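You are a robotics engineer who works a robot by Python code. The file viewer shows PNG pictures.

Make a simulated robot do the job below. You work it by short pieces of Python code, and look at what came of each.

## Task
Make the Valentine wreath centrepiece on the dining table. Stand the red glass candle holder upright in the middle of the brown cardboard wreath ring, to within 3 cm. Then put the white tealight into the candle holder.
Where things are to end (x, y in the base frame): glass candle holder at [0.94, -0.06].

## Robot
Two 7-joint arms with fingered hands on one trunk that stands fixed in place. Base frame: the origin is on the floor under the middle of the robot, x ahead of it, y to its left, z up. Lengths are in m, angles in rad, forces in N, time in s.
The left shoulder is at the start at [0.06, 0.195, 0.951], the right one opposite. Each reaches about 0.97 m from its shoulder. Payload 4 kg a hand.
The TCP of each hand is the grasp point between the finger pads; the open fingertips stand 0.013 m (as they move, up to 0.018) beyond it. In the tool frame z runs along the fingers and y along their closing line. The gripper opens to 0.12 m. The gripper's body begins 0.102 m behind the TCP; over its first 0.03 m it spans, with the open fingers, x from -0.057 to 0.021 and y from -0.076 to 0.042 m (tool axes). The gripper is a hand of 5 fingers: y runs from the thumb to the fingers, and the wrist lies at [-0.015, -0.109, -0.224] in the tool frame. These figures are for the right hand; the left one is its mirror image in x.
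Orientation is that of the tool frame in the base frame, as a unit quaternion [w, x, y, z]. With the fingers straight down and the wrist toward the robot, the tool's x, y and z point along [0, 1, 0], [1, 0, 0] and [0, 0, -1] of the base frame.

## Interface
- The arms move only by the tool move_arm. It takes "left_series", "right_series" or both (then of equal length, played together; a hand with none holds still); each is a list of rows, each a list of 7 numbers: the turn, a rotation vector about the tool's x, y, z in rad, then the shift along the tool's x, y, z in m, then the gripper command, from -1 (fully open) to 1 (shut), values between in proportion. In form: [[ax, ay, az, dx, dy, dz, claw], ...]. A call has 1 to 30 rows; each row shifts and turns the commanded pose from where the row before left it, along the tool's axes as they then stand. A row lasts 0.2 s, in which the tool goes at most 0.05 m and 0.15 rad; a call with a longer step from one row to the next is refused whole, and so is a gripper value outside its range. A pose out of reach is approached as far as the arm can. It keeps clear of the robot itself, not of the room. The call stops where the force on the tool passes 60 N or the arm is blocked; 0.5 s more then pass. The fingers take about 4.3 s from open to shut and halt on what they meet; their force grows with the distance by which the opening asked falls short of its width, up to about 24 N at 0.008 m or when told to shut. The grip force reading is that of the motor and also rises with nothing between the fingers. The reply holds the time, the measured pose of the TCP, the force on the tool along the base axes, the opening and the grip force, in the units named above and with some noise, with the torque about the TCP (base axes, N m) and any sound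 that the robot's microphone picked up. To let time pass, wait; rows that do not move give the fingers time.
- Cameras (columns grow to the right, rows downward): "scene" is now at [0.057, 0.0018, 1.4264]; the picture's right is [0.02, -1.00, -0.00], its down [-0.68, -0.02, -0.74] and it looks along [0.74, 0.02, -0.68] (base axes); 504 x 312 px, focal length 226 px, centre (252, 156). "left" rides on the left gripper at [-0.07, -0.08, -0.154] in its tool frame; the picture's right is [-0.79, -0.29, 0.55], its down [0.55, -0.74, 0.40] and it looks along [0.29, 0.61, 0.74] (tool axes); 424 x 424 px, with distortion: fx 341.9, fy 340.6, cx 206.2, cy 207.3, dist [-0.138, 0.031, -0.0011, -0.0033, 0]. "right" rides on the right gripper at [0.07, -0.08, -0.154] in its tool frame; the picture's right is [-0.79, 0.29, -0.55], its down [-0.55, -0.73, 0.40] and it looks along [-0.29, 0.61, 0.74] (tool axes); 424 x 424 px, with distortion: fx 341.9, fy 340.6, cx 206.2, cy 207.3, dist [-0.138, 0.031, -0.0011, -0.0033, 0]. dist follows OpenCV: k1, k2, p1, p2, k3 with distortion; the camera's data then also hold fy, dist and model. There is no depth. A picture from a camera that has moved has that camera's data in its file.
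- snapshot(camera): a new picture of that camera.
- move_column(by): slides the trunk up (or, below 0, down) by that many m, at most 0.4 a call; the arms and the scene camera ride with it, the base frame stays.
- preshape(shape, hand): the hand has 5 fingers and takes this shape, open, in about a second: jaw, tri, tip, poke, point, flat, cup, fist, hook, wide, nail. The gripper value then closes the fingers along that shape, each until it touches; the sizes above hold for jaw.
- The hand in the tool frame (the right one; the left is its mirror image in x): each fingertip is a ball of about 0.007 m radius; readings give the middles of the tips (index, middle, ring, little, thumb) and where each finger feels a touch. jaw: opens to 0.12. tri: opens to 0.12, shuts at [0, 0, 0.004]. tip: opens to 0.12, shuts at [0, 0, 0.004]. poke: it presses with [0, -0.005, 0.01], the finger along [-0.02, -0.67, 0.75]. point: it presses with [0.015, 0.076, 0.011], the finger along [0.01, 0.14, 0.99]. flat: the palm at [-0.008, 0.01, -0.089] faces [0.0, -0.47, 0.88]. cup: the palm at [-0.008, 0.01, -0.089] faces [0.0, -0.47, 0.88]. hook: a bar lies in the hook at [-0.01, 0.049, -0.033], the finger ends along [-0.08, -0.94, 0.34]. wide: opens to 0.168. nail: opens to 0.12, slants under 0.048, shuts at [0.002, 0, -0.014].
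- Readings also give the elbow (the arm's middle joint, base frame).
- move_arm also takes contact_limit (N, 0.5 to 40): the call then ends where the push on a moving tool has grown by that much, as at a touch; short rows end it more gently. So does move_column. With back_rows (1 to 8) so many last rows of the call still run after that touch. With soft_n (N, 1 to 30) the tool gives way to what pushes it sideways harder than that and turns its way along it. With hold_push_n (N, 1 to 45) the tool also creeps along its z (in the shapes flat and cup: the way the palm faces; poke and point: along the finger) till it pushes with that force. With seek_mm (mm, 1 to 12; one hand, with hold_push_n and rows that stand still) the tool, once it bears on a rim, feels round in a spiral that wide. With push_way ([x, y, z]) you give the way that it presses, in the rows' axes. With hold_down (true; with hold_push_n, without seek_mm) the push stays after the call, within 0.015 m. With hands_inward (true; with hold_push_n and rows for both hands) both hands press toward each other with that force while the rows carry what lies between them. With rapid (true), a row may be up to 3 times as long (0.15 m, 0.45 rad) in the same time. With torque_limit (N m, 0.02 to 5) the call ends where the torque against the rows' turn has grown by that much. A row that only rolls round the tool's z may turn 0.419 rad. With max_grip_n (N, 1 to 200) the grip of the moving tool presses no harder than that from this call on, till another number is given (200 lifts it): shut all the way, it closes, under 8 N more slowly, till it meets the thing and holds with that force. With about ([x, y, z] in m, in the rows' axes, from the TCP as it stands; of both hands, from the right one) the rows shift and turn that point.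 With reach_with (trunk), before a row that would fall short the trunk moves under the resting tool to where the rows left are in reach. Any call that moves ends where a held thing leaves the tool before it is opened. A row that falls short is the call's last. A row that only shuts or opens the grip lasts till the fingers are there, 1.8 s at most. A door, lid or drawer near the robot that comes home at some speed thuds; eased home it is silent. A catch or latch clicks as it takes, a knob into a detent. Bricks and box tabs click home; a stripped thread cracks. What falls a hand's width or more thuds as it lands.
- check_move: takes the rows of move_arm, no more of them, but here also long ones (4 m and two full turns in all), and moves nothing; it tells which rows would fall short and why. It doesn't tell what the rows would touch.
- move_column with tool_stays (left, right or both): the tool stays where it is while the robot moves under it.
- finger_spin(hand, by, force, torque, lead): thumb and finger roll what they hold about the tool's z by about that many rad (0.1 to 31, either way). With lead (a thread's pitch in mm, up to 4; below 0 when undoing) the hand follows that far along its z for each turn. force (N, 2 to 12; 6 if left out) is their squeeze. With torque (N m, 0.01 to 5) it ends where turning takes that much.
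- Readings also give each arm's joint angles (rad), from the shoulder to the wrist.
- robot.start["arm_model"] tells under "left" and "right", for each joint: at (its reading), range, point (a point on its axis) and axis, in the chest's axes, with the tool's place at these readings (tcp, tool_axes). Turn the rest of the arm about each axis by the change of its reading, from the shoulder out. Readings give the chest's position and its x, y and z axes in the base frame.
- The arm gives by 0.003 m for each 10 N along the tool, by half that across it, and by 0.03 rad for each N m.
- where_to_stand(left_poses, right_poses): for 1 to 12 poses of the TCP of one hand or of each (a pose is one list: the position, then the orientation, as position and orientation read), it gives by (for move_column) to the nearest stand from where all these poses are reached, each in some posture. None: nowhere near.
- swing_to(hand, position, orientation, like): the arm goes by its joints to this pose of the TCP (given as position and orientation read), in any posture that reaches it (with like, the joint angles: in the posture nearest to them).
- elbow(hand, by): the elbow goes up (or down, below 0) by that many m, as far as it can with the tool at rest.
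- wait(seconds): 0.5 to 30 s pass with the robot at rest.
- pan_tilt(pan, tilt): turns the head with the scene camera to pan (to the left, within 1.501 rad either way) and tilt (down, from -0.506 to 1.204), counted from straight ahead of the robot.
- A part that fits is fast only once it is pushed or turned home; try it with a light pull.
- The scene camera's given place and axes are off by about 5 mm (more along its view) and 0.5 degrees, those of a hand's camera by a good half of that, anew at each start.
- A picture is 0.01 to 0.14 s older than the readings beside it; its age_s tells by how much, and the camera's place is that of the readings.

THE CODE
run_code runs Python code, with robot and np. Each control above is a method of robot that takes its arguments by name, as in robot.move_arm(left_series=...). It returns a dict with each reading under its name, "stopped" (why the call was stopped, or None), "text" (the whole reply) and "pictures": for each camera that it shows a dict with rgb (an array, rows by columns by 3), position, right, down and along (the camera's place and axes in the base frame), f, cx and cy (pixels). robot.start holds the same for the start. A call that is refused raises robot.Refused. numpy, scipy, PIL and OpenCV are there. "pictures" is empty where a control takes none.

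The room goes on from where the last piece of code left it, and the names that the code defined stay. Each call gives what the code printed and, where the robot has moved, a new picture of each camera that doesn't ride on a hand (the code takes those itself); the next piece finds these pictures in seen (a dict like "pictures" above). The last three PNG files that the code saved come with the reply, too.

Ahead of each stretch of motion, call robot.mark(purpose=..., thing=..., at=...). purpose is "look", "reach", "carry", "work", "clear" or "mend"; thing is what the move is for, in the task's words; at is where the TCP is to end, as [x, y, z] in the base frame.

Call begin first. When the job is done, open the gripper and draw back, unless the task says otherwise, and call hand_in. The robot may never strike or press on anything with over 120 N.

Request:
begin()

```text
The code runs in /workdir/runs/start0.
time_s: 0.0
left_position: [0.5185, 0.2109, 1.0475]
left_orientation: [0.0, 0.707, 0.707, -0.001]
left_contact_force: [-0.5, -0.4, 0.4]
left_moment: [0.02, -0.03, 0.0]
left_gripper_width: 0.1198
left_finger_force: 0.0
left_shape: jaw
left_fingertips: [[-0.006, 0.0671, 0.0047], [0.011, 0.067, 0.0052], [0.0284, 0.0677, 0.0002], [0.0428, 0.0687, -0.0177], [0.0001, -0.0665, 0.0023]]
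left_joint angles: [-0.188, -0.122, 0.166, 2.028, -0.675, 0.803, 0.613]
left_elbow: [0.0535, 0.3075, 1.288]
right_position: [0.4823, -0.271, 1.048]
right_orientation: [0.0, 0.707, 0.707, -0.001]
right_contact_force: [-0.1, 0.2, -0.5]
right_moment: [-0.03, -0.02, -0.02]
right_gripper_width: 0.1196
right_finger_force: 0.1
right_shape: jaw
right_fingertips: [[0.0061, 0.0666, 0.0053], [-0.0109, 0.0668, 0.0053], [-0.0279, 0.0678, 0.0002], [-0.0434, 0.069, -0.0175], [-0.0004, -0.067, 0.0021]]
right_joint angles: [0.077, -0.251, 0.272, 2.061, -0.49, 0.777, 0.347]
right_elbow: [0.0075, -0.3013, 1.2823]
trunk travel left (down, up): [-0.373, 0.217]
chest position: [0.0009, -0.0006, 0.9496]
chest axes: [[1.0, 0.0004, -0.0009], [-0.0004, 1.0, 0.0001], [0.0009, -0.0001, 1.0]]
head pan, tilt: [0.023, 0.744]
at 0 s; pictures: scene
```

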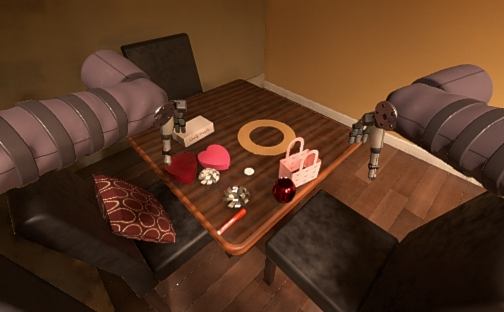

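```python
from PIL import Image
import cv2
print(robot.start.keys())
print(robot.start['arm_model'])
def save(p,name,scale=3,crop=None):
    im=Image.fromarray(p['rgb'])
    if crop: im=im.crop(crop)
    im=im.resize((int(im.width*scale),int(im.height*scale)),Image.BICUBIC); im.save(name)
r=robot.snapshot(camera='scene'); S0=r['pictures']['scene']
print({k:v for k,v in S0.items() if k!='rgb'})
save(S0,'s.png',6,(150,100,350,270))
L0=robot.snapshot(camera='left')['pictures']['left'];R0=robot.snapshot(camera='right')['pictures']['right']
print({k:v for k,v in R0.items() if k!='rgb'})
save(L0,'l.png',2);save(R0,'r.png',2)
```

```text
dict_keys(['stopped', 'text', 'time_s', 'left_position', 'left_orientation', 'left_contact_force', 'left_moment', 'left_gripper_width', 'left_finger_force', 'left_shape', 'left_fingertips', 'left_joint angles', 'left_elbow', 'right_position', 'right_orientation', 'right_contact_force', 'right_moment', 'right_gripper_width', 'right_finger_force', 'right_shape', 'right_fingertips', 'right_joint angles', 'right_elbow', 'trunk travel left (down, up)', 'chest position', 'chest axes', 'head pan, tilt', 'pictures', 'arm_model'])
{'left': {'at': [-0.18832, -0.122, 0.16598, 2.02737, -0.67544, 0.80372, 0.61331], 'range': [[-2.25147, 2.25147], [-1.46608, 2.05949], [-2.56563, 2.56563], [0.03491, 2.56563], [-2.86234, 2.86234], [-2.00713, 2.00713], [-3.00197, 3.00197]], 'point': [[0.0593, 0.1377, -0.1558], [0.0592, 0.1947, 0.0003], [0.0465, 0.2329, 0.098], [0.0518, 0.3115, 0.3348], [0.1638, 0.2722, 0.3473], [0.4072, 0.2256, 0.3219], [0.4493, 0.2256, 0.266]], 'axis': [[-0.0008, 0.343, 0.9394], [0.1876, 0.9227, -0.3367], [0.1204, -0.3618, -0.9245], [0.3461, 0.8881, -0.3025], [-0.8882, 0.4141, 0.1993], [0.4591, 0.818, 0.3466], [-0.6024, -0.0001, 0.7982]], 'slides':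 [False, False, False, False, False, False, False], 'tcp': [0.5159, 0.2106, 0.0983], 'tool_axes': [[-0.0004, 1.0, -0.0001], [1.0, 0.0004, 0.0007], [0.0007, -0.0001, -1.0]]}, 'right': {'at': [0.0761, -0.25063, 0.27262, 2.06088, -0.48974, 0.77597, 0.34697], 'range': [[-2.25147, 2.25147], [-1.46608, 2.05949], [-2.56563, 2.56563], [0.03491, 2.56563], [-2.86234, 2.86234], [-2.00713, 2.00713], [-3.00197, 3.00197]], 'point': [[0.0593, -0.1376, -0.1558], [0.0592, -0.1946, 0.0003], [0.033, -0.2278, 0.0972], [0.0076, -0.3014, 0.3342], [0.1244, -0.2829, 0.3503], [0.3718, -0.2864, 0.3219], [0.414, -0.2863, 0.2661]], 'axis': [[0.0008, 0.3428, -0.9394], [0.0757, 0.9367, 0.3419], [-0.2481, -0.3144, 0.9163], [-0.187, 0.9436, 0.2732], [0.9554, 0.2394, -0.1729], [-0.2726, 0.9402, -0.2042], [0.6023, 0.0013, -0.7983]], 'slides': [False, False, False, False, False, False, False], 'tcp': [0.4806, -0.2711, 0.0983], 'tool_axes': [[-0.0012, 1.0, 0.0007], [1.0, 0.0012, 0.0006], [0.0006, 0.0007, -1.0]]}}
{'position': array([0.057 , 0.0018, 1.4264]), 'right': array([ 2.250e-02, -9.997e-01, -1.000e-04]), 'down': array([-0.677 , -0.0152, -0.7358]), 'along': array([ 0.7356,  0.0166, -0.6772]), 'f': 226.4, 'cx': 252.0, 'cy': 156.0, 'age_s': 0.029}
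{'position': array([ 0.4017, -0.2014,  1.2025]), 'right': array([ 0.2927, -0.7853,  0.5455]), 'down': array([-0.7347, -0.5498, -0.3974]), 'along': array([ 0.612 , -0.2845, -0.738 ]), 'f': 341.9, 'cx': 206.2, 'cy': 207.3, 'fy': 340.6, 'dist': array([-0.138 ,  0.031 , -0.0011, -0.0033,  0.    ]), 'model': 'radial', 'age_s': 0.05}
at 0 s; pictures: s.png, l.png, r.png
```

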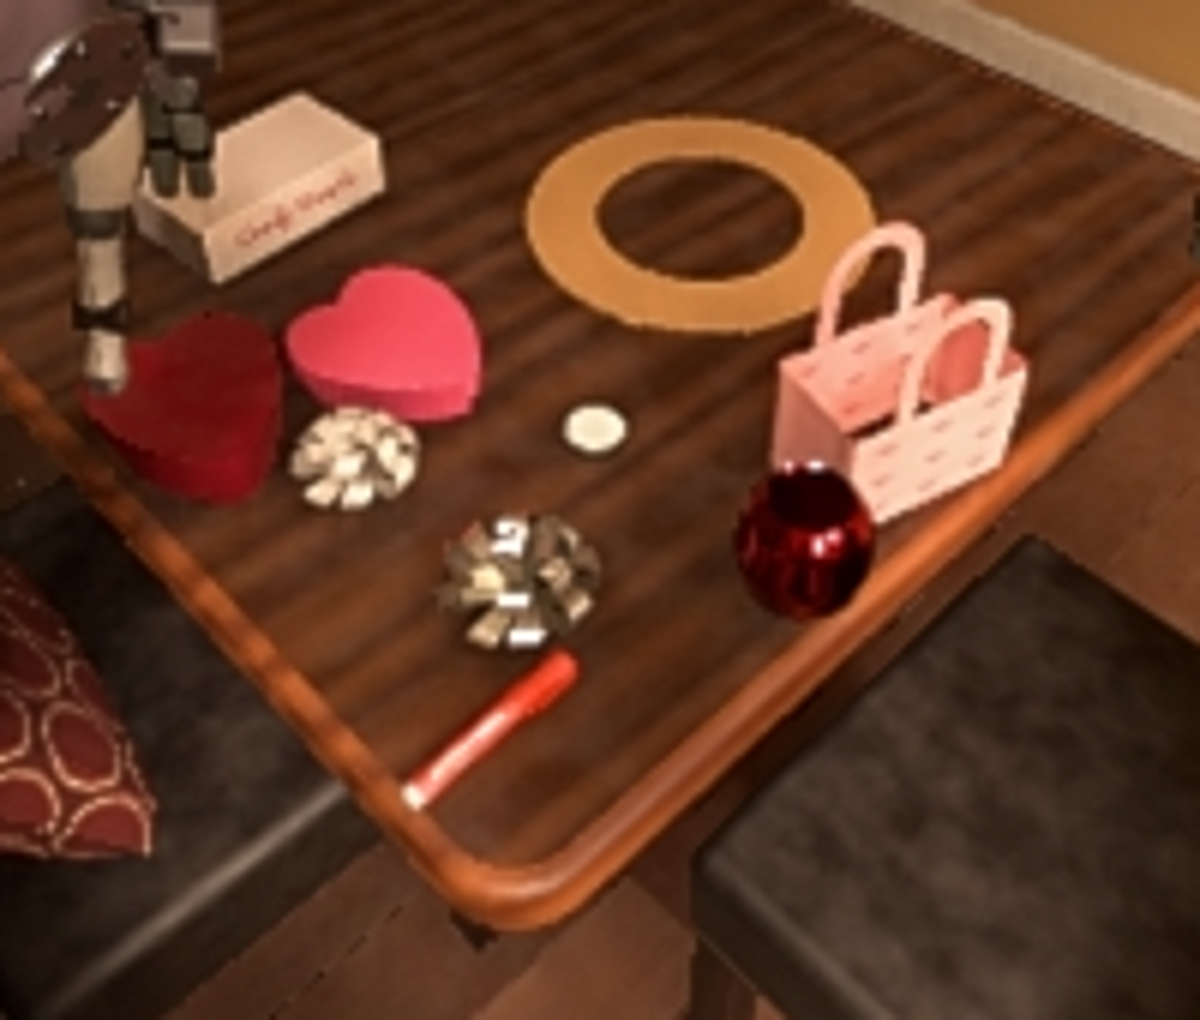

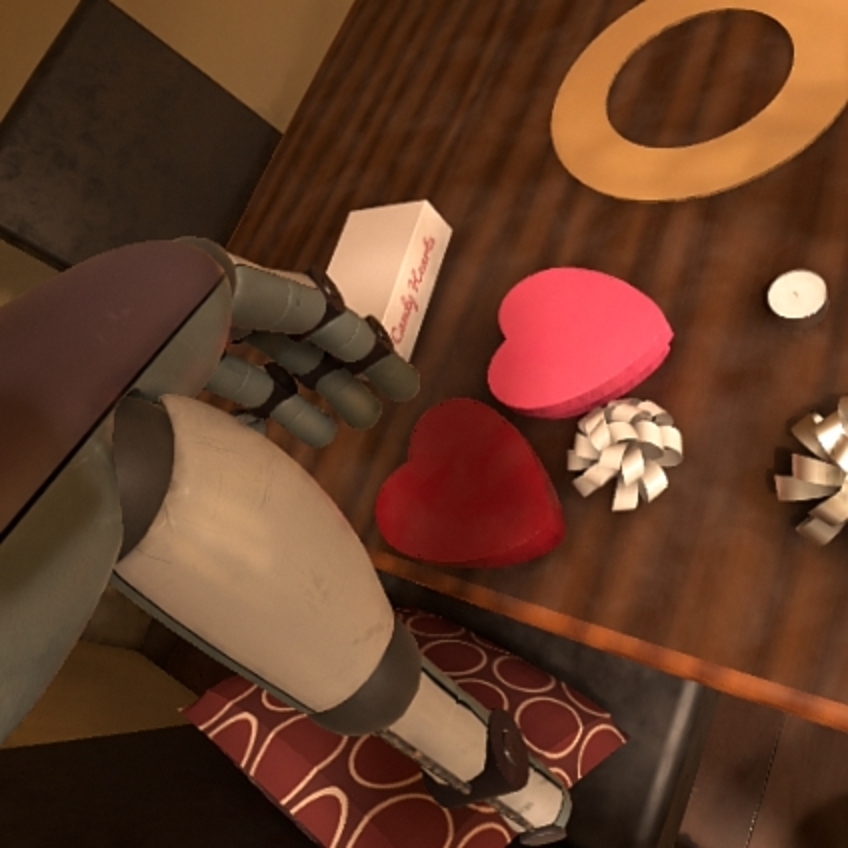

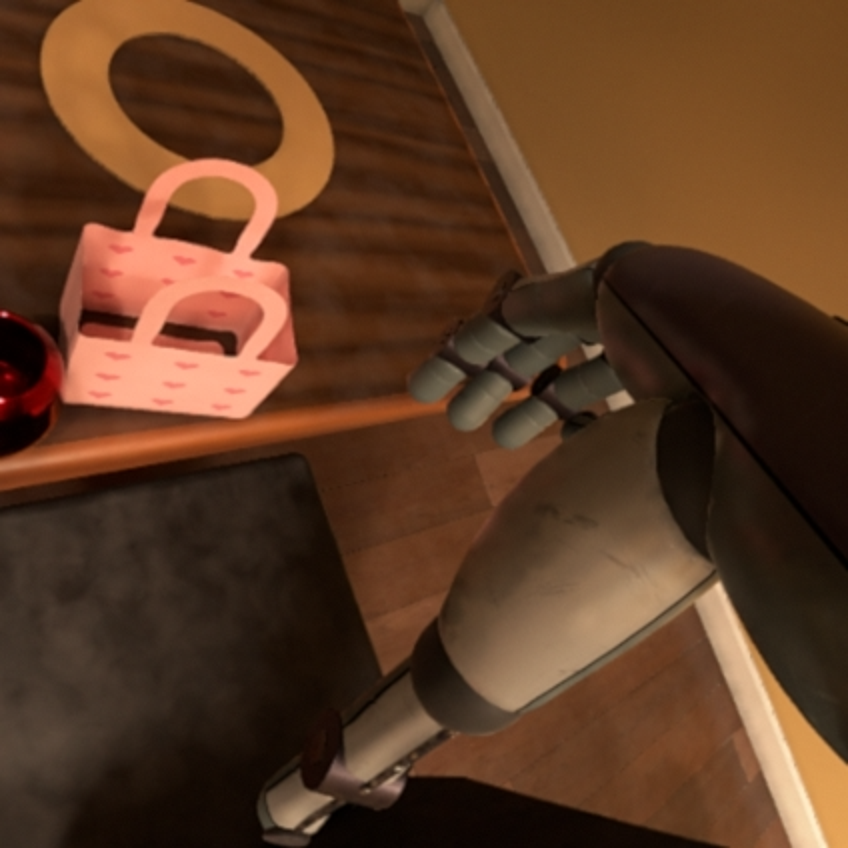

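```python
from scipy.spatial.transform import Rotation as Rot
from scipy.optimize import least_squares
np.set_printoptions(precision=4,suppress=True,linewidth=150)
def ray(p,u,v):
    if 'dist' in p:
        K=np.array([[p['f'],0,p['cx']],[0,p['fy'],p['cy']],[0,0,1]])
        x,y=cv2.undistortPoints(np.array([[[u,v]]],float),K,np.array(p['dist']))[0,0]
    else: x,y=(u-p['cx'])/p['f'],(v-p['cy'])/p['f']
    d=x*p['right']+y*p['down']+p['along']; return np.array(p['position']),d/np.linalg.norm(d)
def onz(p,u,v,z):
    o,d=ray(p,u,v); return o+d*(z-o[2])/d[2]
def proj(p,X):
    X=np.atleast_2d(X)-p['position']; c=np.stack([X@p['right'],X@p['down'],X@p['along']],1)
    K=np.array([[p['f'],0,p['cx']],[0,p.get('fy',p['f']),p['cy']],[0,0,1]])
    return cv2.projectPoints(c,np.zeros(3),np.zeros(3),K,np.array(p.get('dist',np.zeros(5)),float))[0][:,0]
def tri(*obs):
    A=np.zeros((3,3));b=np.zeros(3);rs=[ray(*o) for o in obs]
    for o,d in rs:
        M=np.eye(3)-np.outer(d,d);A+=M;b+=M@o
    X=np.linalg.solve(A,b); return X,[np.linalg.norm(np.cross(X-o,d)) for o,d in rs]
def sp(x,y): return (S0,150+x/6-.5,100+y/6-.5)
def hp(p,x,y,s=2): return (p,x/s-.5,y/s-.5)
print('tea',tri(sp(595,428),hp(L0,797,294)))
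print('box corner',tri(sp(378,138),hp(L0,428,201)),tri(sp(303,93),hp(L0,350,211)),tri(sp(384,188),hp(L0,452,231)))
print('bag',tri(sp(852,440),hp(R0,76,337)),tri(sp(1027,366),hp(R0,296,363)),tri(sp(779,360),hp(R0,87,224)),tri(sp(1003,465),hp(R0,245,418)),tri(sp(950,294),hp(R0,289,265)))
print('handles',tri(sp(893,223),hp(R0,216,159)),tri(sp(985,298),hp(R0,222,276)))
for z in (.72,.74,.76,.78):
    print(z,onz(*sp(702,218),z),onz(*hp(L0,700,78),z),onz(*hp(R0,196,100),z))
save(S0,'s.png',16,(260,165,310,215))
save(R0,'r.png',8,(0,130,90,250))
save(L0,'l.png',10,(364,115,424,180))
```

```text
tea (array([0.6785, 0.0253, 0.7802]), [np.float64(0.005706172694542461), np.float64(0.005706172694542603)])
box corner (array([0.8879, 0.1931, 0.8629]), [np.float64(0.003695975338346504), np.float64(0.0036959753383464756)]) (array([0.8914, 0.244 , 0.8989]), [np.float64(0.003915516094172277), np.float64(0.003915516094172272)]) (array([0.9174, 0.1992, 0.7975]), [np.float64(0.0053745638462634505), np.float64(0.0053745638462633395)])
bag (array([ 0.6174, -0.1296,  0.8279]), [np.float64(0.002937186883380112), np.float64(0.002937186883380123)]) (array([ 0.7033, -0.253 ,  0.8125]), [np.float64(0.0005155337098908933), np.float64(0.0005155337098909755)]) (array([ 0.6897, -0.0893,  0.8268]), [np.float64(0.000814661508976164), np.float64(0.0008146615089760651)]) (array([ 0.6924, -0.2511,  0.729 ]), [np.float64(4.658540532675683e-05), np.float64(4.658540532669042e-05)]) (array([ 0.7686, -0.2111,  0.8198]), [np.float64(0.0015270104480346524), np.float64(0.0015270104480346427)])
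handles (array([ 0.6843, -0.1451,  0.9429]), [np.float64(0.0004474589149782602), np.float64(0.0004474589149781302)]) (array([ 0.6166, -0.1852,  0.9462]), [np.float64(0.0006473399835745909), np.float64(0.0006473399835746782)])
0.72 [ 0.9778 -0.0514  0.72  ] [ 0.9786 -0.0792  0.72  ] [ 0.9794 -0.042   0.72  ]
0.74 [ 0.9518 -0.0499  0.74  ] [ 0.9561 -0.0701  0.74  ] [ 0.9555 -0.0486  0.74  ]
0.76 [ 0.9257 -0.0484  0.76  ] [ 0.9335 -0.0609  0.76  ] [ 0.9315 -0.0552  0.76  ]
0.78 [ 0.8996 -0.0469  0.78  ] [ 0.911  -0.0518  0.78  ] [ 0.9076 -0.0618  0.78  ]
at 0 s; pictures: s.png, r.png, l.png
```

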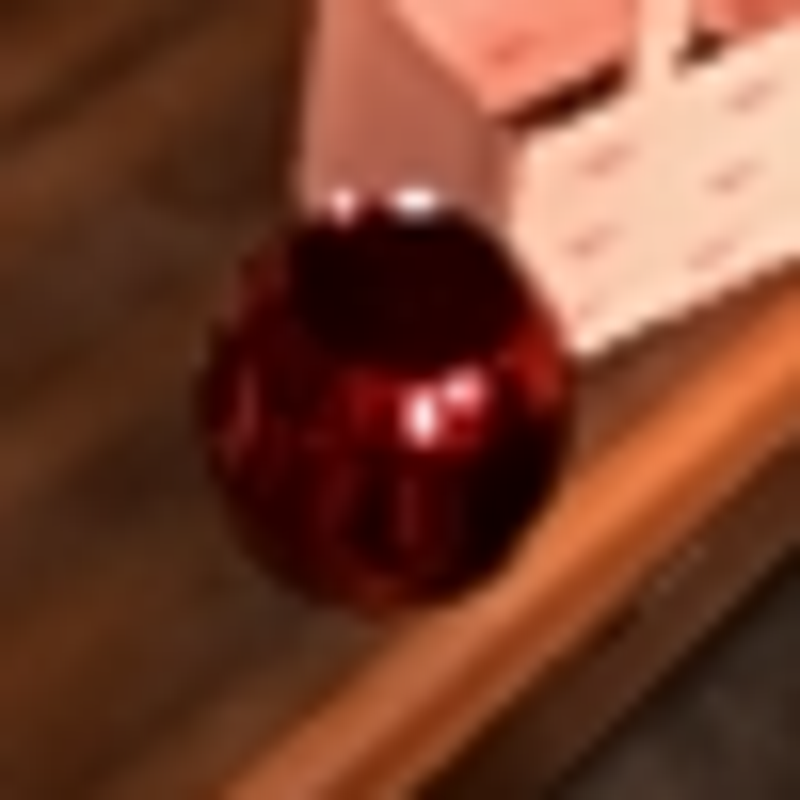

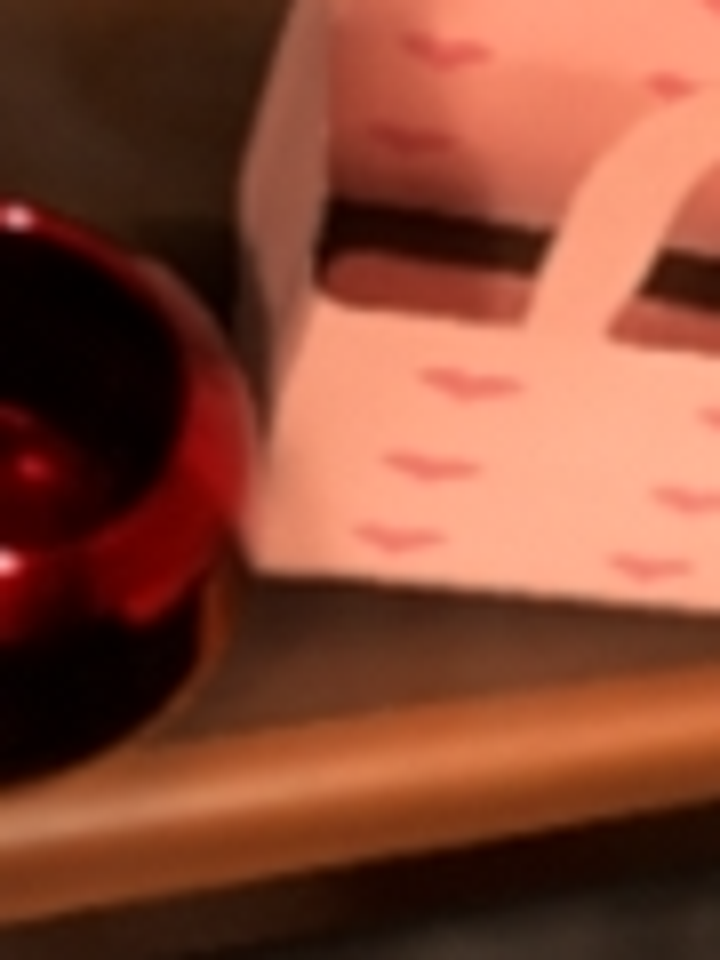

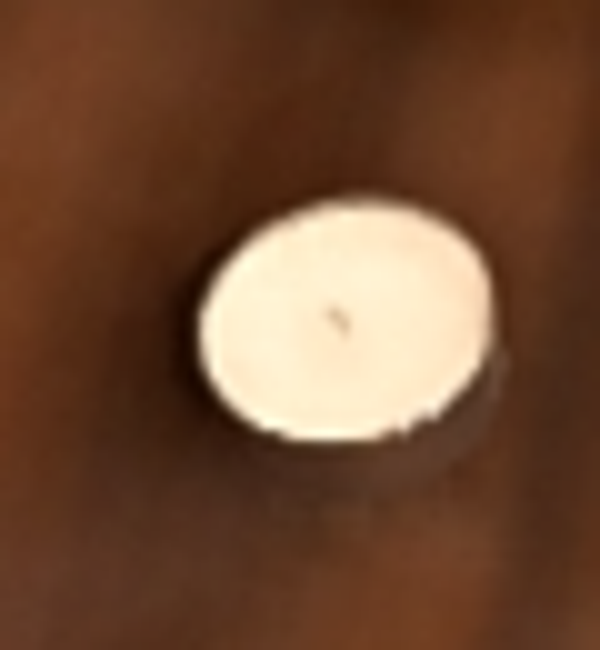

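```python
def snap(cam,n=4):
    ps=[robot.snapshot(camera=cam)['pictures'][cam] for _ in range(n)]
    p=dict(ps[-1]); p['rgb']=np.mean([q['rgb'] for q in ps],0).round().astype(np.uint8)
    for k in ('position','right','down','along'): p[k]=np.mean([q[k] for q in ps],0)
    p['cam']=cam
    return p
S0=snap('scene');L0=snap('left');R0=snap('right')
def contours(p,fn,seed,s=4):
    im=cv2.resize(p['rgb'],None,fx=s,fy=s,interpolation=cv2.INTER_CUBIC).astype(float)
    m=fn(im).astype(np.uint8); n,lab=cv2.connectedComponents(m)
    m=(lab==lab[int(seed[1]*s),int(seed[0]*s)]).astype(np.uint8)
    cs,_=cv2.findContours(m,cv2.RETR_LIST,cv2.CHAIN_APPROX_NONE)
    return [(c[:,0]+.5)/s-.5 for c in cs if len(c)>40]
for p,s in ((S0,(243,136)),(L0,(290,65)),(R0,(35,30))): print(p['rgb'][s[1],s[0]])
ringf=lambda im:(im[...,0]>125)&(im[...,1]>75)&(im[...,2]<0.72*im[...,1])
ring={}
vis=[]
for nm,p,s in (('S',S0,(243,136)),('L',L0,(290,65)),('R',R0,(35,30))):
    c=np.vstack(contours(p,ringf,s))[::6]
    c=c[(c[:,1]>2)&(c[:,0]<p['rgb'].shape[1]-3)]
    pink=((p['rgb'][...,0]>215)&(p['rgb'][...,2]>105)).astype(np.uint8); dt=cv2.distanceTransform(1-pink,cv2.DIST_L2,3)
    c=c[dt[c[:,1].round().astype(int),c[:,0].round().astype(int)]>3]
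    ring[nm]=c
    P=np.array([onz(p,u,v,.757) for u,v in c]); rr=np.linalg.norm(P[:,:2]-[.94,-.055],axis=1)
    for sel in (rr<.11,rr>.11):
        f=least_squares(lambda x:np.linalg.norm(P[sel,:2]-x[:2],axis=1)-x[2],[.94,-.05,.1],loss='soft_l1',f_scale=.002);print(nm,f.x,np.std(f.fun))
teaf=lambda im:(im[...,1]>140)
tea={'S':np.vstack(contours(S0,teaf,(249,171)))[::3],'L':max(contours(L0,teaf,(393,147)),key=len)[::6]}
for nm,p in (('S',S0),('L',L0)):
    P=np.array([onz(p,u,v,.77) for u,v in tea[nm]])
    f=least_squares(lambda x:np.linalg.norm(P[:,:2]-x[:2],axis=1)-x[2],[.69,.02,.02]);print(nm,f.x,np.std(f.fun))
def corr(p,c):
    q=dict(p);M=np.stack([p['right'],p['down'],p['along']],1)
    q['position']=p['position']+M@c[:3];M2=M@Rot.from_rotvec(c[3:]).as_matrix()
    q['right'],q['down'],q['along']=M2.T;return q
def rays(p,uv):
    K=np.array([[p['f'],0,p['cx']],[0,p.get('fy',p['f']),p['cy']],[0,0,1]])
    xy=cv2.undistortPoints(np.array(uv,float).reshape(-1,1,2),K,np.array(p.get('dist',np.zeros(5)),float))[:,0]
    d=xy[:,:1]*p['right']+xy[:,1:]*p['down']+p['along'];return d/np.linalg.norm(d,axis=1)[:,None]
def onzs(p,uv,z):
    d=rays(p,uv);return p['position']+d*((z-p['position'][2])/d[:,2])[:,None]
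def res(x):
    cams={'S':corr(S0,x[0:6]),'L':corr(L0,x[6:12]),'R':corr(R0,x[12:18])}
    cx,cy,z,r1,r2,tx,ty,tz,tr=x[18:]
    out=[x[0:3]/.004,x[3:6]/.006,x[6:9]/.0025,x[9:12]/.004,x[12:15]/.0025,x[15:18]/.004,[(tz-z-.012)/.004,(cx-.94)/.004,(cy+.06)/.004]]
    for k in cams:
        rr=np.linalg.norm(onzs(cams[k],ring[k],z)[:,:2]-[cx,cy],axis=1); out.append(np.where(rr<.11,rr-r1,rr-r2)/.003)
    for k in tea: out.append((np.linalg.norm(onzs(cams[k],tea[k],tz)[:,:2]-[tx,ty],axis=1)-tr)/.0015)
    return np.concatenate(out)
f=least_squares(res,np.r_[np.zeros(18),.94,-.06,.757,.08,.14,.69,.025,.77,.019],loss='soft_l1',f_scale=2)
print(f.x[:18].reshape(3,6),f.x[18:],np.sqrt(np.diag(np.linalg.inv(f.jac.T@f.jac)))[18:]);X0=f.x
```

```text
[201 127  64]
[203 128  66]
[176 111  54]
S [ 0.9331 -0.0479  0.0825] 0.0012251445860746015
S [ 0.9337 -0.0472  0.1414] 0.00116732802849772
L [ 0.9431 -0.0615  0.085 ] 0.0007415286910074425
L [ 0.9436 -0.0625  0.1428] 0.0006061973207557502
R [ 0.9414 -0.0562  0.0852] 0.0005605110334464249
R [ 0.9413 -0.056   0.1406] 0.0004092749645186676
S [0.682  0.029  0.0195] 0.0005735620389925296
L [0.6893 0.018  0.0186] 0.00023669058446137598
[[ 0.0026 -0.0023  0.0036  0.0017  0.0071  0.0012]
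 [-0.0007  0.      0.0004 -0.0043  0.0001  0.0006]
 [ 0.      0.0015 -0.001  -0.0004  0.0023 -0.0014]] [ 0.9393 -0.0579  0.7577  0.0843  0.141   0.6877  0.0202  0.7701  0.0189] [0.0034 0.0021 0.0037 0.0005 0.0009 0.0025 0.0019 0.004  0.0002]
at 0 s; pictures: none, as the robot has not moved
```

```python
CC={'scene':X0[0:6],'left':X0[6:12],'right':X0[12:18]}
S,Lc,Rc=corr(S0,CC['scene']),corr(L0,CC['left']),corr(R0,CC['right'])
def gam(p,g=.5):
    q=dict(p);q['rgb']=(255*(p['rgb']/255.)**g).astype(np.uint8);return q
save(gam(S0),'s.png',16,(260,165,310,215))
save(gam(R0),'r.png',8,(0,130,90,250))
def top(p,z,x0=.35,x1=1.15,y0=-.4,y1=.4,n=900):
    xs=np.linspace(x1,x0,n);ys=np.linspace(y1,y0,n);X,Y=np.meshgrid(xs,ys,indexing='ij')
    uv=proj(p,np.stack([X.ravel(),Y.ravel(),np.full(X.size,z)],1)).reshape(n,n,2).astype(np.float32)
    im=cv2.remap(p['rgb'],uv[...,0],uv[...,1],cv2.INTER_CUBIC)
    st=.1 if x1-x0>.3 else .02
    for x in np.arange(np.ceil(x0/st)*st,x1,st):
        r=int((x1-x)/(x1-x0)*(n-1));cv2.line(im,(0,r),(n,r),(0,160,255),1);cv2.putText(im,'%.2f'%x,(2,r-2),0,.5,(255,255,255))
    for y in np.arange(np.ceil(y0/st)*st,y1,st):
        c=int((y1-y)/(y1-y0)*(n-1));cv2.line(im,(c,0),(c,n),(0,160,255),1);cv2.putText(im,'%.2f'%y,(c+2,12),0,.5,(255,255,255))
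    return im
Image.fromarray(top(S,.755)).save('t.png')
for z in (.82,.83,.84,.85):
    a=onzs(S,[(260+x/16-.5,165+y/16-.5) for x,y in [(290,280),(520,300),(405,212),(405,372)]],z)
    b=onzs(Rc,[(x/8-.5,130+y/8-.5) for x,y in [(10,232),(100,270),(165,330),(188,400),(160,480),(90,535),(10,550)]],z)
    for P in (a,b):
        f=least_squares(lambda x:np.linalg.norm(P[:,:2]-x[:2],axis=1)-x[2],[.57,-.1,.02]);print(z,f.x,np.std(f.fun))
print(onz(S,260+387/16-.5,165+410/16-.5,.795))
```

```text
0.82 [ 0.5856 -0.1096  0.0241] 0.0009780907992840643
0.82 [ 0.5798 -0.107   0.0252] 0.0003095616203890156
0.83 [ 0.577  -0.1078  0.0237] 0.0009619408922038352
0.83 [ 0.5751 -0.1095  0.0245] 0.0003014722308243858
0.84 [ 0.5683 -0.106   0.0233] 0.0009457909851188844
0.84 [ 0.5704 -0.112   0.0239] 0.0002933828412596869
0.85 [ 0.5597 -0.1042  0.0229] 0.0009296410780400122
0.85 [ 0.5657 -0.1145  0.0232] 0.00028529345171937083
[ 0.5724 -0.107   0.795 ]
at 0 s; pictures: s.png, r.png, t.png
```

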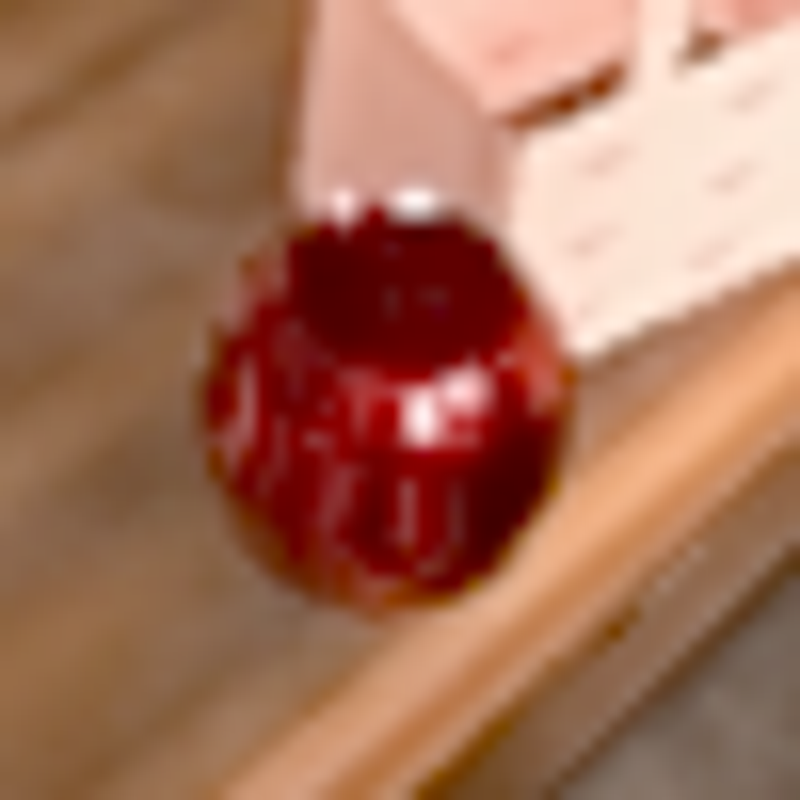

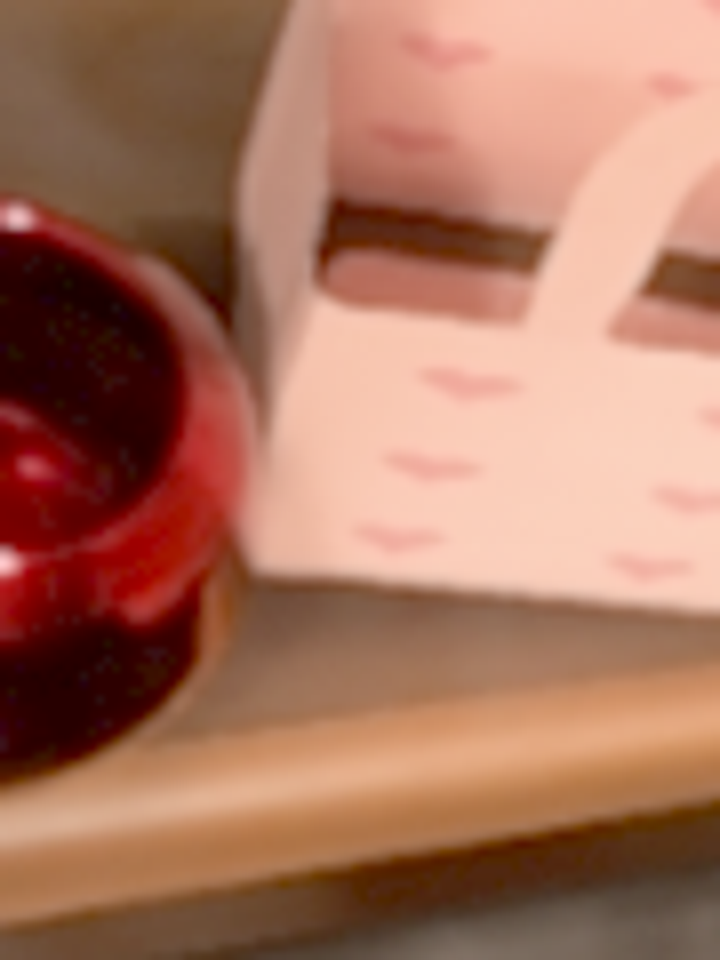

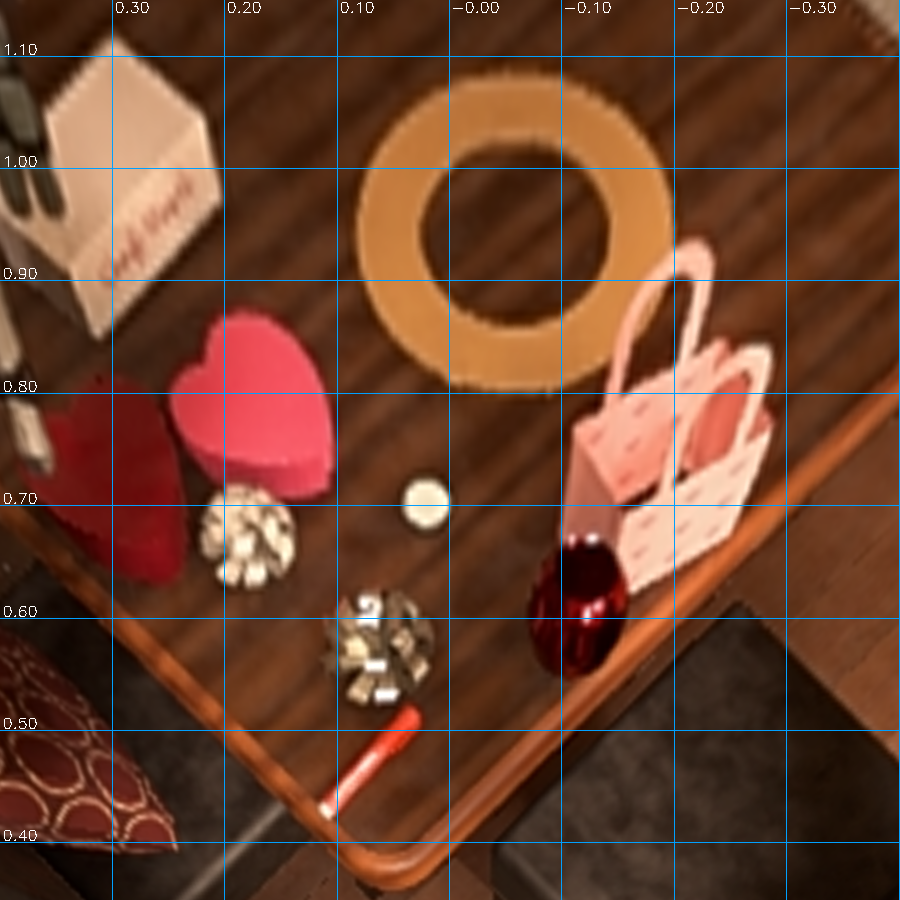

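```python
def sp(x,y): return (S,150+x/6-.5,100+y/6-.5)
for a,b in [((852,440),(76,337)),((1027,366),(296,363)),((779,360),(87,224)),((950,294),(289,265)),((1003,465),(245,418)),((825,345),(143,235)),((908,420),(143,342))]:
    print('bag',tri(sp(*a),hp(Rc,*b)))
def ori(psi,tau,pitch=0):
    p,t=np.radians([psi,tau]);y=np.array([np.cos(p),np.sin(p),0]);h=np.array([np.sin(p),-np.cos(p),0])
    z=np.sin(t)*h-np.cos(t)*np.array([0,0,1.]);M=np.stack([np.cross(y,z),y,z],1)
    return Rot.from_rotvec(h*np.radians(pitch))*Rot.from_matrix(M)
def q2R(q): return Rot.from_quat([q[1],q[2],q[3],q[0]])
def R2q(R): q=R.as_quat();return [q[3],q[0],q[1],q[2]]
def rows_from(p0,R0_,poses):
    rows=[];p,R=np.array(p0,float),R0_
    for p1,R1,g in poses:
        rows.append([*map(float,(R.inv()*R1).as_rotvec()),*map(float,R.inv().apply(np.array(p1)-p)),float(g)]);p,R=np.array(p1,float),R1
    return rows
st=robot.start
cur=[np.array(st['right_position']),q2R(st['right_orientation'])]
AM=st['arm_model']['right']
def fk(q,chest=np.array([.0009,-.0006,.9496])):
    M=np.eye(3);t=np.zeros(3);pts=[]
    for i in range(7):
        a=np.array(AM['axis'][i]);P=np.array(AM['point'][i]);pts.append(M@P+t+chest)
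        Ri=Rot.from_rotvec(a/np.linalg.norm(a)*(q[i]-AM['at'][i])).as_matrix();t=t+M@(P-Ri@P);M=M@Ri
    return M@np.array(AM['tcp'])+t+chest,Rot.from_matrix(M@np.array(AM['tool_axes']).T),np.array(pts)
for e in (.035,.2,.3,.4,.5,.6,.8,1.):
    q=np.array(AM['at']);q[3]=e;_,_,pts=fk(q);print(e,np.linalg.norm(pts[5]-pts[1]))
for tau in (40,45,50,55):
  for psi in (55,65):
    Rp=ori(psi,tau);w=np.array([.94,-.06,.792])+Rp.apply([-.015,-.109,-.224])
    r=robot.check_move(right_series=rows_from(*cur,[([.54,-.1,.9],ori(53,tau),-1),([.575,-.108,.792],ori(53,tau),-1),([.57,-.08,.9],ori(53,tau),-1),([.8,0,.9],Rp,-1),([.94,-.06,.84],Rp,-1),([.94,-.06,.792],Rp,-1)]))
    print(tau,psi,np.linalg.norm(w-[.06,-.195,.95]),r['text'])
```

```text
bag (array([ 0.6063, -0.1342,  0.845 ]), [np.float64(0.003090993474544647), np.float64(0.0030909934745445926)])
bag (array([ 0.6822, -0.2515,  0.8379]), [np.float64(0.0001689299735683618), np.float64(0.00016892997356844695)])
bag (array([ 0.6757, -0.0955,  0.8443]), [np.float64(0.0015967366709857662), np.float64(0.0015967366709857224)])
bag (array([ 0.7441, -0.2118,  0.8448]), [np.float64(0.0009209158984635776), np.float64(0.0009209158984638093)])
bag (array([ 0.6748, -0.2507,  0.7547]), [np.float64(0.0006563484806291638), np.float64(0.0006563484806292326)])
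bag (array([ 0.6927, -0.1252,  0.8437]), [np.float64(0.00013005351780601354), np.float64(0.00013005351780628633)])
bag (array([ 0.6231, -0.1669,  0.8485]), [np.float64(0.000174166496240559), np.float64(0.00017416649624051365)])
0.035 0.7107141175330647
0.2 0.7159773367559461
0.3 0.7168131313523246
0.4 0.7158688085148455
0.5 0.7131467743714298
0.6 0.7086539660105604
0.8 0.6944063393471874
1.0 0.673271313892874
40 55 0.719693977676769 every row is in reach
right fingertips at the last pose, as now bent (base frame): [[0.977, -0.003, 0.786], [0.987, -0.011, 0.797], [0.996, -0.015, 0.812], [0.996, -0.015, 0.835], [0.902, -0.115, 0.792]]
40 65 0.7201598490778095 every row is in reach
right fingertips at the last pose, as now bent (base frame): [[0.966, 0.002, 0.786], [0.978, -0.003, 0.797], [0.987, -0.006, 0.812], [0.988, -0.006, 0.836], [0.912, -0.12, 0.792]]
45 55 0.7086244223088259 every row is in reach
right fingertips at the last pose, as now bent (base frame): [[0.977, -0.004, 0.786], [0.987, -0.01, 0.798], [0.994, -0.015, 0.814], [0.993, -0.013, 0.837], [0.902, -0.115, 0.792]]
45 65 0.7070010320565184 every row is in reach
right fingertips at the last pose, as now bent (base frame): [[0.967, 0.002, 0.786], [0.978, -0.003, 0.798], [0.986, -0.006, 0.814], [0.984, -0.004, 0.837], [0.912, -0.12, 0.792]]
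50 55 0.6987070289072339 every row is in reach
right fingertips at the last pose, as now bent (base frame): [[0.978, -0.004, 0.786], [0.987, -0.01, 0.799], [0.993, -0.013, 0.815], [0.99, -0.01, 0.839], [0.902, -0.115, 0.792]]
50 65 0.6950847940794177 every row is in reach
right fingertips at the last pose, as now bent (base frame): [[0.967, 0.002, 0.786], [0.977, -0.003, 0.799], [0.984, -0.005, 0.815], [0.981, -0.002, 0.839], [0.912, -0.12, 0.792]]
55 55 0.6900684489318479 every row is in reach
right fingertips at the last pose, as now bent (base frame): [[0.978, -0.004, 0.786], [0.986, -0.01, 0.8], [0.991, -0.012, 0.817], [0.987, -0.008, 0.84], [0.902, -0.115, 0.793]]
55 65 0.6845689139552779 every row is in reach
right fingertips at the last pose, as now bent (base frame): [[0.968, 0.002, 0.786], [0.977, -0.003, 0.8], [0.982, -0.004, 0.817], [0.977, -0.001, 0.84], [0.912, -0.12, 0.793]]
at 0 s; pictures: scene
```

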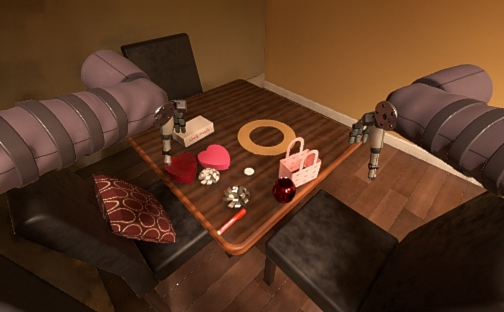

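```python
from scipy.spatial.transform import Slerp, RotationSpline
from scipy.interpolate import PchipInterpolator, CubicSpline
CUR={h:[np.array(st[h+'_position']),q2R(st[h+'_orientation']),-1.] for h in ('left','right')}
def plan(hand,wps,v=.04,w=.12,n=None,start=None):
    a=start or CUR[hand]; W=[a]+list(wps)
    P=np.array([x[0] for x in W],float);Rs=Rot.concatenate([x[1] for x in W]);G=np.array([x[2] for x in W],float)
    d=np.array([max(np.linalg.norm(P[i+1]-P[i])/v,(Rs[i].inv()*Rs[i+1]).magnitude()/w,1e-3) for i in range(len(W)-1)])
    s=np.r_[0,np.cumsum(d)];fp=PchipInterpolator(s,P);fr=Slerp(s,Rs)
    n=n or int(np.ceil(s[-1]))+2
    while True:
        k=np.arange(n);vel=np.minimum(1,np.minimum(k+1,n-k)/3.);u=np.clip(np.cumsum(vel)/vel.sum()*s[-1],0,s[-1])
        poses=[(fp(x),fr(x),np.interp(x,s,G)) for x in u];rows=np.array(rows_from(a[0],a[1],poses))
        if np.linalg.norm(rows[:,:3],axis=1).max()<.148 and np.linalg.norm(rows[:,3:6],axis=1).max()<.049: break
        n+=1
    return rows.tolist(),poses
def show(r,hands):
    print('t',r['time_s'],'stopped',r['stopped'],'chest',r['chest position'])
    for h in hands:
        for k in r:
            if k.startswith(h): print(' ',k,r[k])
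    for k in r:
        if k not in st and not k.startswith(('left','right')): print(' ',k,r[k])
def go(plans,**kw):
    global LAST
    n=max(len(p[0]) for p in plans.values());a={}
    for h,(rows,poses) in plans.items(): a[h+'_series']=rows+[[0]*6+[rows[-1][6]]]*(n-len(rows))
    r=robot.move_arm(**a,**kw);LAST=r
    for h,(rows,poses) in plans.items():
        pm,Rm=np.array(r[h+'_position']),q2R(r[h+'_orientation'])
        print(h,'err',pm-poses[-1][0],(Rm*poses[-1][1].inv()).as_rotvec())
        CUR[h]=[pm,Rm,poses[-1][2]] if r['stopped'] else [np.array(poses[-1][0]),poses[-1][1],poses[-1][2]]
    show(r,plans);return r
for tau,pit in ((48,6),(52,6),(55,6)):
    Rg=ori(48,tau,pit);Rp=ori(42,tau,pit);w=np.array([.94,-.06,.797])+Rp.apply([.015,-.109,-.224])
    r=robot.check_move(left_series=rows_from(*CUR['left'][:2],[([.51,-.05,.865],Rg,-1),([.575,-.108,.797],Rg,-1),([.57,-.06,.88],Rg,-1),([.75,0.02,.9],Rp,-1),([.94,-.06,.84],Rp,-1),([.94,-.06,.797],Rp,-1)]))
    print(tau,w,np.linalg.norm(w-[.06,.195,.95]),r['text'])
Rg=ori(48,52,6)
pl=plan('left',[([.495,-.02,.905],Rg,-1),(np.array([.575,-.108,.80])-.105*Rg.apply([0,0,1]),Rg,-1)])
print(len(pl[0]),robot.check_move(left_series=pl[0])['text'])
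for p in pl[1]: print(p[0])
# handle height
o,d=ray(*sp(893,223));n=np.array([.86,.51,0]);print(o+d*((np.array([.676,-.096,0])-o)@n)/(d@n))
```

```text
48 [ 0.7306 -0.0111  0.9236] 0.70200890468236 left hand would fall short: row 1, 2 (row 1: joint 4 at its end (1 is at the shoulder); short by 0.126 m and 0.436 rad; another posture of the arm reaches the last pose; with reach_with the robot looks for a place from which the rows are in reach)
left fingertips at the last pose, as now bent (base frame): [[0.993, -0.021, 0.807], [0.987, -0.012, 0.794], [0.978, 0.001, 0.785], [0.963, 0.019, 0.786], [0.89, -0.105, 0.79]]
52 [ 0.7254 -0.0033  0.911 ] 0.6953764737834266 left hand would fall short: row 1, 2, 3, 4, 5, 6 (row 1: joint 4, 7 at its end (1 is at the shoulder); short by 0.126 m and 0.454 rad; another posture of the arm reaches the last pose; with reach_with the robot looks for a place from which the rows are in reach)
left fingertips at the last pose, as now bent (base frame): [[0.993, -0.021, 0.807], [0.987, -0.012, 0.794], [0.979, 0.0, 0.784], [0.964, 0.018, 0.783], [0.89, -0.105, 0.79]]
55 [0.7219 0.0021 0.9012] 0.6911462295833827 left hand would fall short: row 1, 2, 3, 4, 5, 6 (row 1: the arm would meet the robot's body; short by 0.13 m and 0.489 rad; another posture of the arm reaches the last pose; with reach_with the robot looks for a place from which the rows are in reach)
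left fingertips at the last pose, as now bent (base frame): [[0.993, -0.021, 0.808], [0.988, -0.013, 0.794], [0.98, -0.001, 0.783], [0.965, 0.017, 0.781], [0.89, -0.105, 0.79]]
14 left hand would fall short: row 8, 9, 10, 11, 12, 13 (row 8: joint 4 at its end (1 is at the shoulder); short by 0.028 m and 0.105 rad; another posture of the arm reaches the last pose; with reach_with the robot looks for a place from which the rows are in reach)
left fingertips at the last pose, as now bent (base frame): [[0.558, -0.013, 0.874], [0.551, -0.005, 0.86], [0.542, 0.006, 0.85], [0.525, 0.022, 0.85], [0.464, -0.108, 0.857]]
[0.5163 0.2043 1.0466]
[0.5124 0.191  1.0439]
[0.5075 0.1706 1.0373]
[0.5035 0.1496 1.0281]
[0.5006 0.1281 1.0165]
[0.4984 0.1062 1.0029]
[0.4968 0.0839 0.9875]
[0.4959 0.0612 0.9707]
[0.4953 0.0382 0.9527]
[0.4951 0.0149 0.9339]
[ 0.495  -0.0086  0.9145]
[ 0.4975 -0.0325  0.8929]
[ 0.5051 -0.0492  0.874 ]
[ 0.509  -0.0577  0.8643]
[ 0.7135 -0.1592  0.9253]
at 0 s; pictures: scene
```

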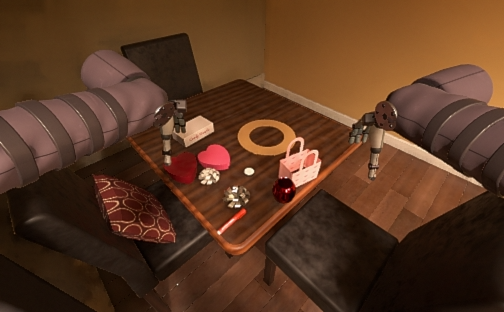

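```python
rng=np.array(AM['range'])
def ik(q0,p,R,wrest=0.):
    def f(q):
        pp,RR,_=fk(q);return np.r_[(pp-p)*100,(RR*R.inv()).as_rotvec()*30,(q-q0)*.1,(q-np.array(AM['at']))*wrest]
    return least_squares(f,np.clip(q0,rng[:,0]+1e-3,rng[:,1]-1e-3),bounds=rng.T).x
bagc=np.array([[.608,-.137],[.676,-.096],[.745,-.212],[.68,-.252]])
BAG=[np.r_[bagc[i]*(1-t)+bagc[(i+1)%4]*t,.845] for i in range(4) for t in np.linspace(0,1,10)]
for a,b in ((1,2),(0,3)):
    m=(bagc[a]+bagc[b])/2;e=(bagc[b]-bagc[a]);e/=np.linalg.norm(e)
    for t in np.linspace(0,np.pi,15): BAG.append(np.r_[m+e*.042*np.cos(t),.845+.083*np.sin(t)**.7 if np.sin(t)>0 else .845])
BAG=np.array(BAG)
def segd(a,b):
    t=np.clip((BAG-a)@(b-a)/((b-a)@(b-a)),0,1);return np.linalg.norm(BAG-a-t[:,None]*(b-a),axis=1).min()
def sim(q,poses,every=2):
    for i,(p,R,g) in enumerate(poses):
        q=ik(q,p,R,.02);pp,RR,pts=fk(q);cam=p+R.apply([.07,-.08,-.154])
        if i%every==0 or i==len(poses)-1: print(p,'q',q.round(2),'elb',pts[3].round(2),'fore %.3f hand %.3f cam %.3f camz %.3f'%(segd(pts[3],pts[5]),segd(pts[5],p),segd(cam,cam+1e-4),cam[2]))
    return q
Rg=ori(52,50,3);H=np.array([.575,-.108,.797]);Rp=ori(50,50,3)
pre=H-.09*Rg.apply([0,0,1])+[0,0,.03]
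p1=plan('right',[([.50,-.11,.97],ori(42,40,3),-1),(pre,Rg,-1)]);q=sim(np.array(AM['at']),p1[1]);print(robot.check_move(right_series=p1[0])['text'])
p2=plan('right',[(H,Rg,-1)],start=p1[1][-1]);q=sim(q,p2[1])
p3=plan('right',[(H+[-.012,.02,.04],Rg,1),([.62,-.02,.885],Rg,1),([.78,0,.89],Rp,1),([.94,-.06,.84],Rp,1),([.94,-.06,.797],Rp,1)],start=p2[1][-1]);q=sim(q,p3[1],1)
```

```text
[ 0.4823 -0.2642  1.0479] q [ 0.07 -0.25  0.29  2.08 -0.52  0.77  0.36] elb [ 0.01 -0.3   1.28] fore 0.445 hand 0.213 cam 0.363 camz 1.199
[ 0.4835 -0.2307  1.0429] q [ 0.06 -0.27  0.38  2.18 -0.66  0.69  0.4 ] elb [ 0.   -0.3   1.28] fore 0.436 hand 0.199 cam 0.362 camz 1.179
[ 0.4867 -0.1921  1.0285] q [ 0.07 -0.26  0.48  2.3  -0.88  0.6   0.49] elb [ 0.   -0.29  1.29] fore 0.424 hand 0.182 cam 0.357 camz 1.145
[ 0.4918 -0.1549  1.0064] q [ 0.11 -0.23  0.58  2.42 -1.22  0.51  0.67] elb [ 0.01 -0.29  1.29] fore 0.410 hand 0.167 cam 0.350 camz 1.101
[ 0.4982 -0.1189  0.9779] q [ 0.11 -0.14  0.59  2.52 -1.69  0.5   0.92] elb [ 0.04 -0.29  1.29] fore 0.395 hand 0.155 cam 0.342 camz 1.052
[ 0.5099 -0.0844  0.9252] q [-1.77  0.15 -1.42  2.57 -2.42  0.48  1.46] elb [ 0.08 -0.25  1.3 ] fore 0.368 hand 0.137 cam 0.318 camz 0.977
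[ 0.5188 -0.0679  0.8848] q [-1.32  0.28 -1.04  2.55 -2.79  0.56  1.78] elb [ 0.12 -0.21  1.3 ] fore 0.350 hand 0.120 cam 0.299 camz 0.926
every row is in reach
right fingertips at the last pose, as now bent (base frame): [[0.559, -0.015, 0.882], [0.567, -0.022, 0.895], [0.573, -0.026, 0.911], [0.57, -0.024, 0.935], [0.478, -0.121, 0.881]]
[ 0.5251 -0.0724  0.875 ] q [-1.2   0.3  -0.94  2.54 -2.84  0.58  1.8 ] elb [ 0.13 -0.21  1.3 ] fore 0.339 hand 0.109 cam 0.289 camz 0.916
[ 0.5563 -0.0946  0.8263] q [-0.11  0.38  0.05  2.5  -2.86  0.81  1.58] elb [ 0.22 -0.28  1.25] fore 0.287 hand 0.069 cam 0.245 camz 0.867
[ 0.575 -0.108  0.797] q [ 0.43  0.6   0.54  2.46 -2.86  0.96  1.3 ] elb [ 0.27 -0.36  1.18] fore 0.256 hand 0.065 cam 0.222 camz 0.838
[ 0.5694 -0.1033  0.8093] q [ 0.42  0.56  0.57  2.48 -2.82  0.96  1.3 ] elb [ 0.27 -0.36  1.19] fore 0.267 hand 0.063 cam 0.228 camz 0.850
[ 0.5634 -0.0922  0.8311] q [ 0.38  0.51  0.6   2.5  -2.73  0.93  1.29] elb [ 0.25 -0.35  1.21] fore 0.284 hand 0.065 cam 0.239 camz 0.872
[ 0.5704 -0.0679  0.8558] q [ 0.3   0.48  0.63  2.46 -2.6   0.92  1.24] elb [ 0.25 -0.33  1.22] fore 0.294 hand 0.079 cam 0.246 camz 0.897
[ 0.5946 -0.0372  0.8763] q [ 0.2   0.52  0.64  2.35 -2.47  0.91  1.15] elb [ 0.26 -0.31  1.22] fore 0.295 hand 0.098 cam 0.246 camz 0.917
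[ 0.623  -0.0191  0.8853] q [ 0.14  0.58  0.62  2.25 -2.41  0.9   1.08] elb [ 0.28 -0.3   1.21] fore 0.287 hand 0.102 cam 0.239 camz 0.926
[ 0.6554 -0.0116  0.8873] q [ 0.11  0.64  0.59  2.13 -2.38  0.87  1.03] elb [ 0.3  -0.29  1.2 ] fore 0.271 hand 0.097 cam 0.225 camz 0.928
[ 0.6942 -0.0057  0.8887] q [ 0.07  0.71  0.56  2.   -2.35  0.84  0.96] elb [ 0.31 -0.28  1.18] fore 0.254 hand 0.102 cam 0.211 camz 0.930
[ 0.7353 -0.0017  0.8896] q [ 0.03  0.78  0.53  1.85 -2.31  0.79  0.89] elb [ 0.33 -0.26  1.17] fore 0.237 hand 0.119 cam 0.196 camz 0.931
[ 0.7743 -0.      0.89  ] q [-0.    0.85  0.5   1.7  -2.26  0.74  0.81] elb [ 0.35 -0.25  1.15] fore 0.222 hand 0.134 cam 0.181 camz 0.931
[ 0.8139 -0.0051  0.8881] q [-0.03  0.92  0.46  1.54 -2.21  0.67  0.73] elb [ 0.36 -0.24  1.13] fore 0.204 hand 0.140 cam 0.162 camz 0.929
[ 0.8588 -0.0204  0.8812] q [-0.04  1.01  0.42  1.35 -2.15  0.59  0.62] elb [ 0.37 -0.22  1.11] fore 0.174 hand 0.139 cam 0.141 camz 0.922
[ 0.9005 -0.0392  0.87  ] q [-0.06  1.1   0.38  1.15 -2.04  0.5   0.47] elb [ 0.39 -0.21  1.08] fore 0.144 hand 0.135 cam 0.128 camz 0.911
[ 0.9304 -0.0547  0.8552] q [-0.07  1.2   0.36  0.96 -1.91  0.44  0.32] elb [ 0.4  -0.19  1.05] fore 0.119 hand 0.128 cam 0.124 camz 0.896
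[ 0.94   -0.06    0.8369] q [-0.08  1.25  0.33  0.9  -1.89  0.41  0.3 ] elb [ 0.4  -0.18  1.03] fore 0.102 hand 0.119 cam 0.121 camz 0.878
[ 0.94   -0.06    0.8118] q [-0.06  1.29  0.31  0.9  -1.97  0.38  0.39] elb [ 0.41 -0.19  1.02] fore 0.085 hand 0.107 cam 0.116 camz 0.853
[ 0.94  -0.06   0.797] q [-0.06  1.31  0.29  0.89 -2.02  0.37  0.44] elb [ 0.41 -0.19  1.01] fore 0.077 hand 0.102 cam 0.116 camz 0.838
at 0 s; pictures: scene
```

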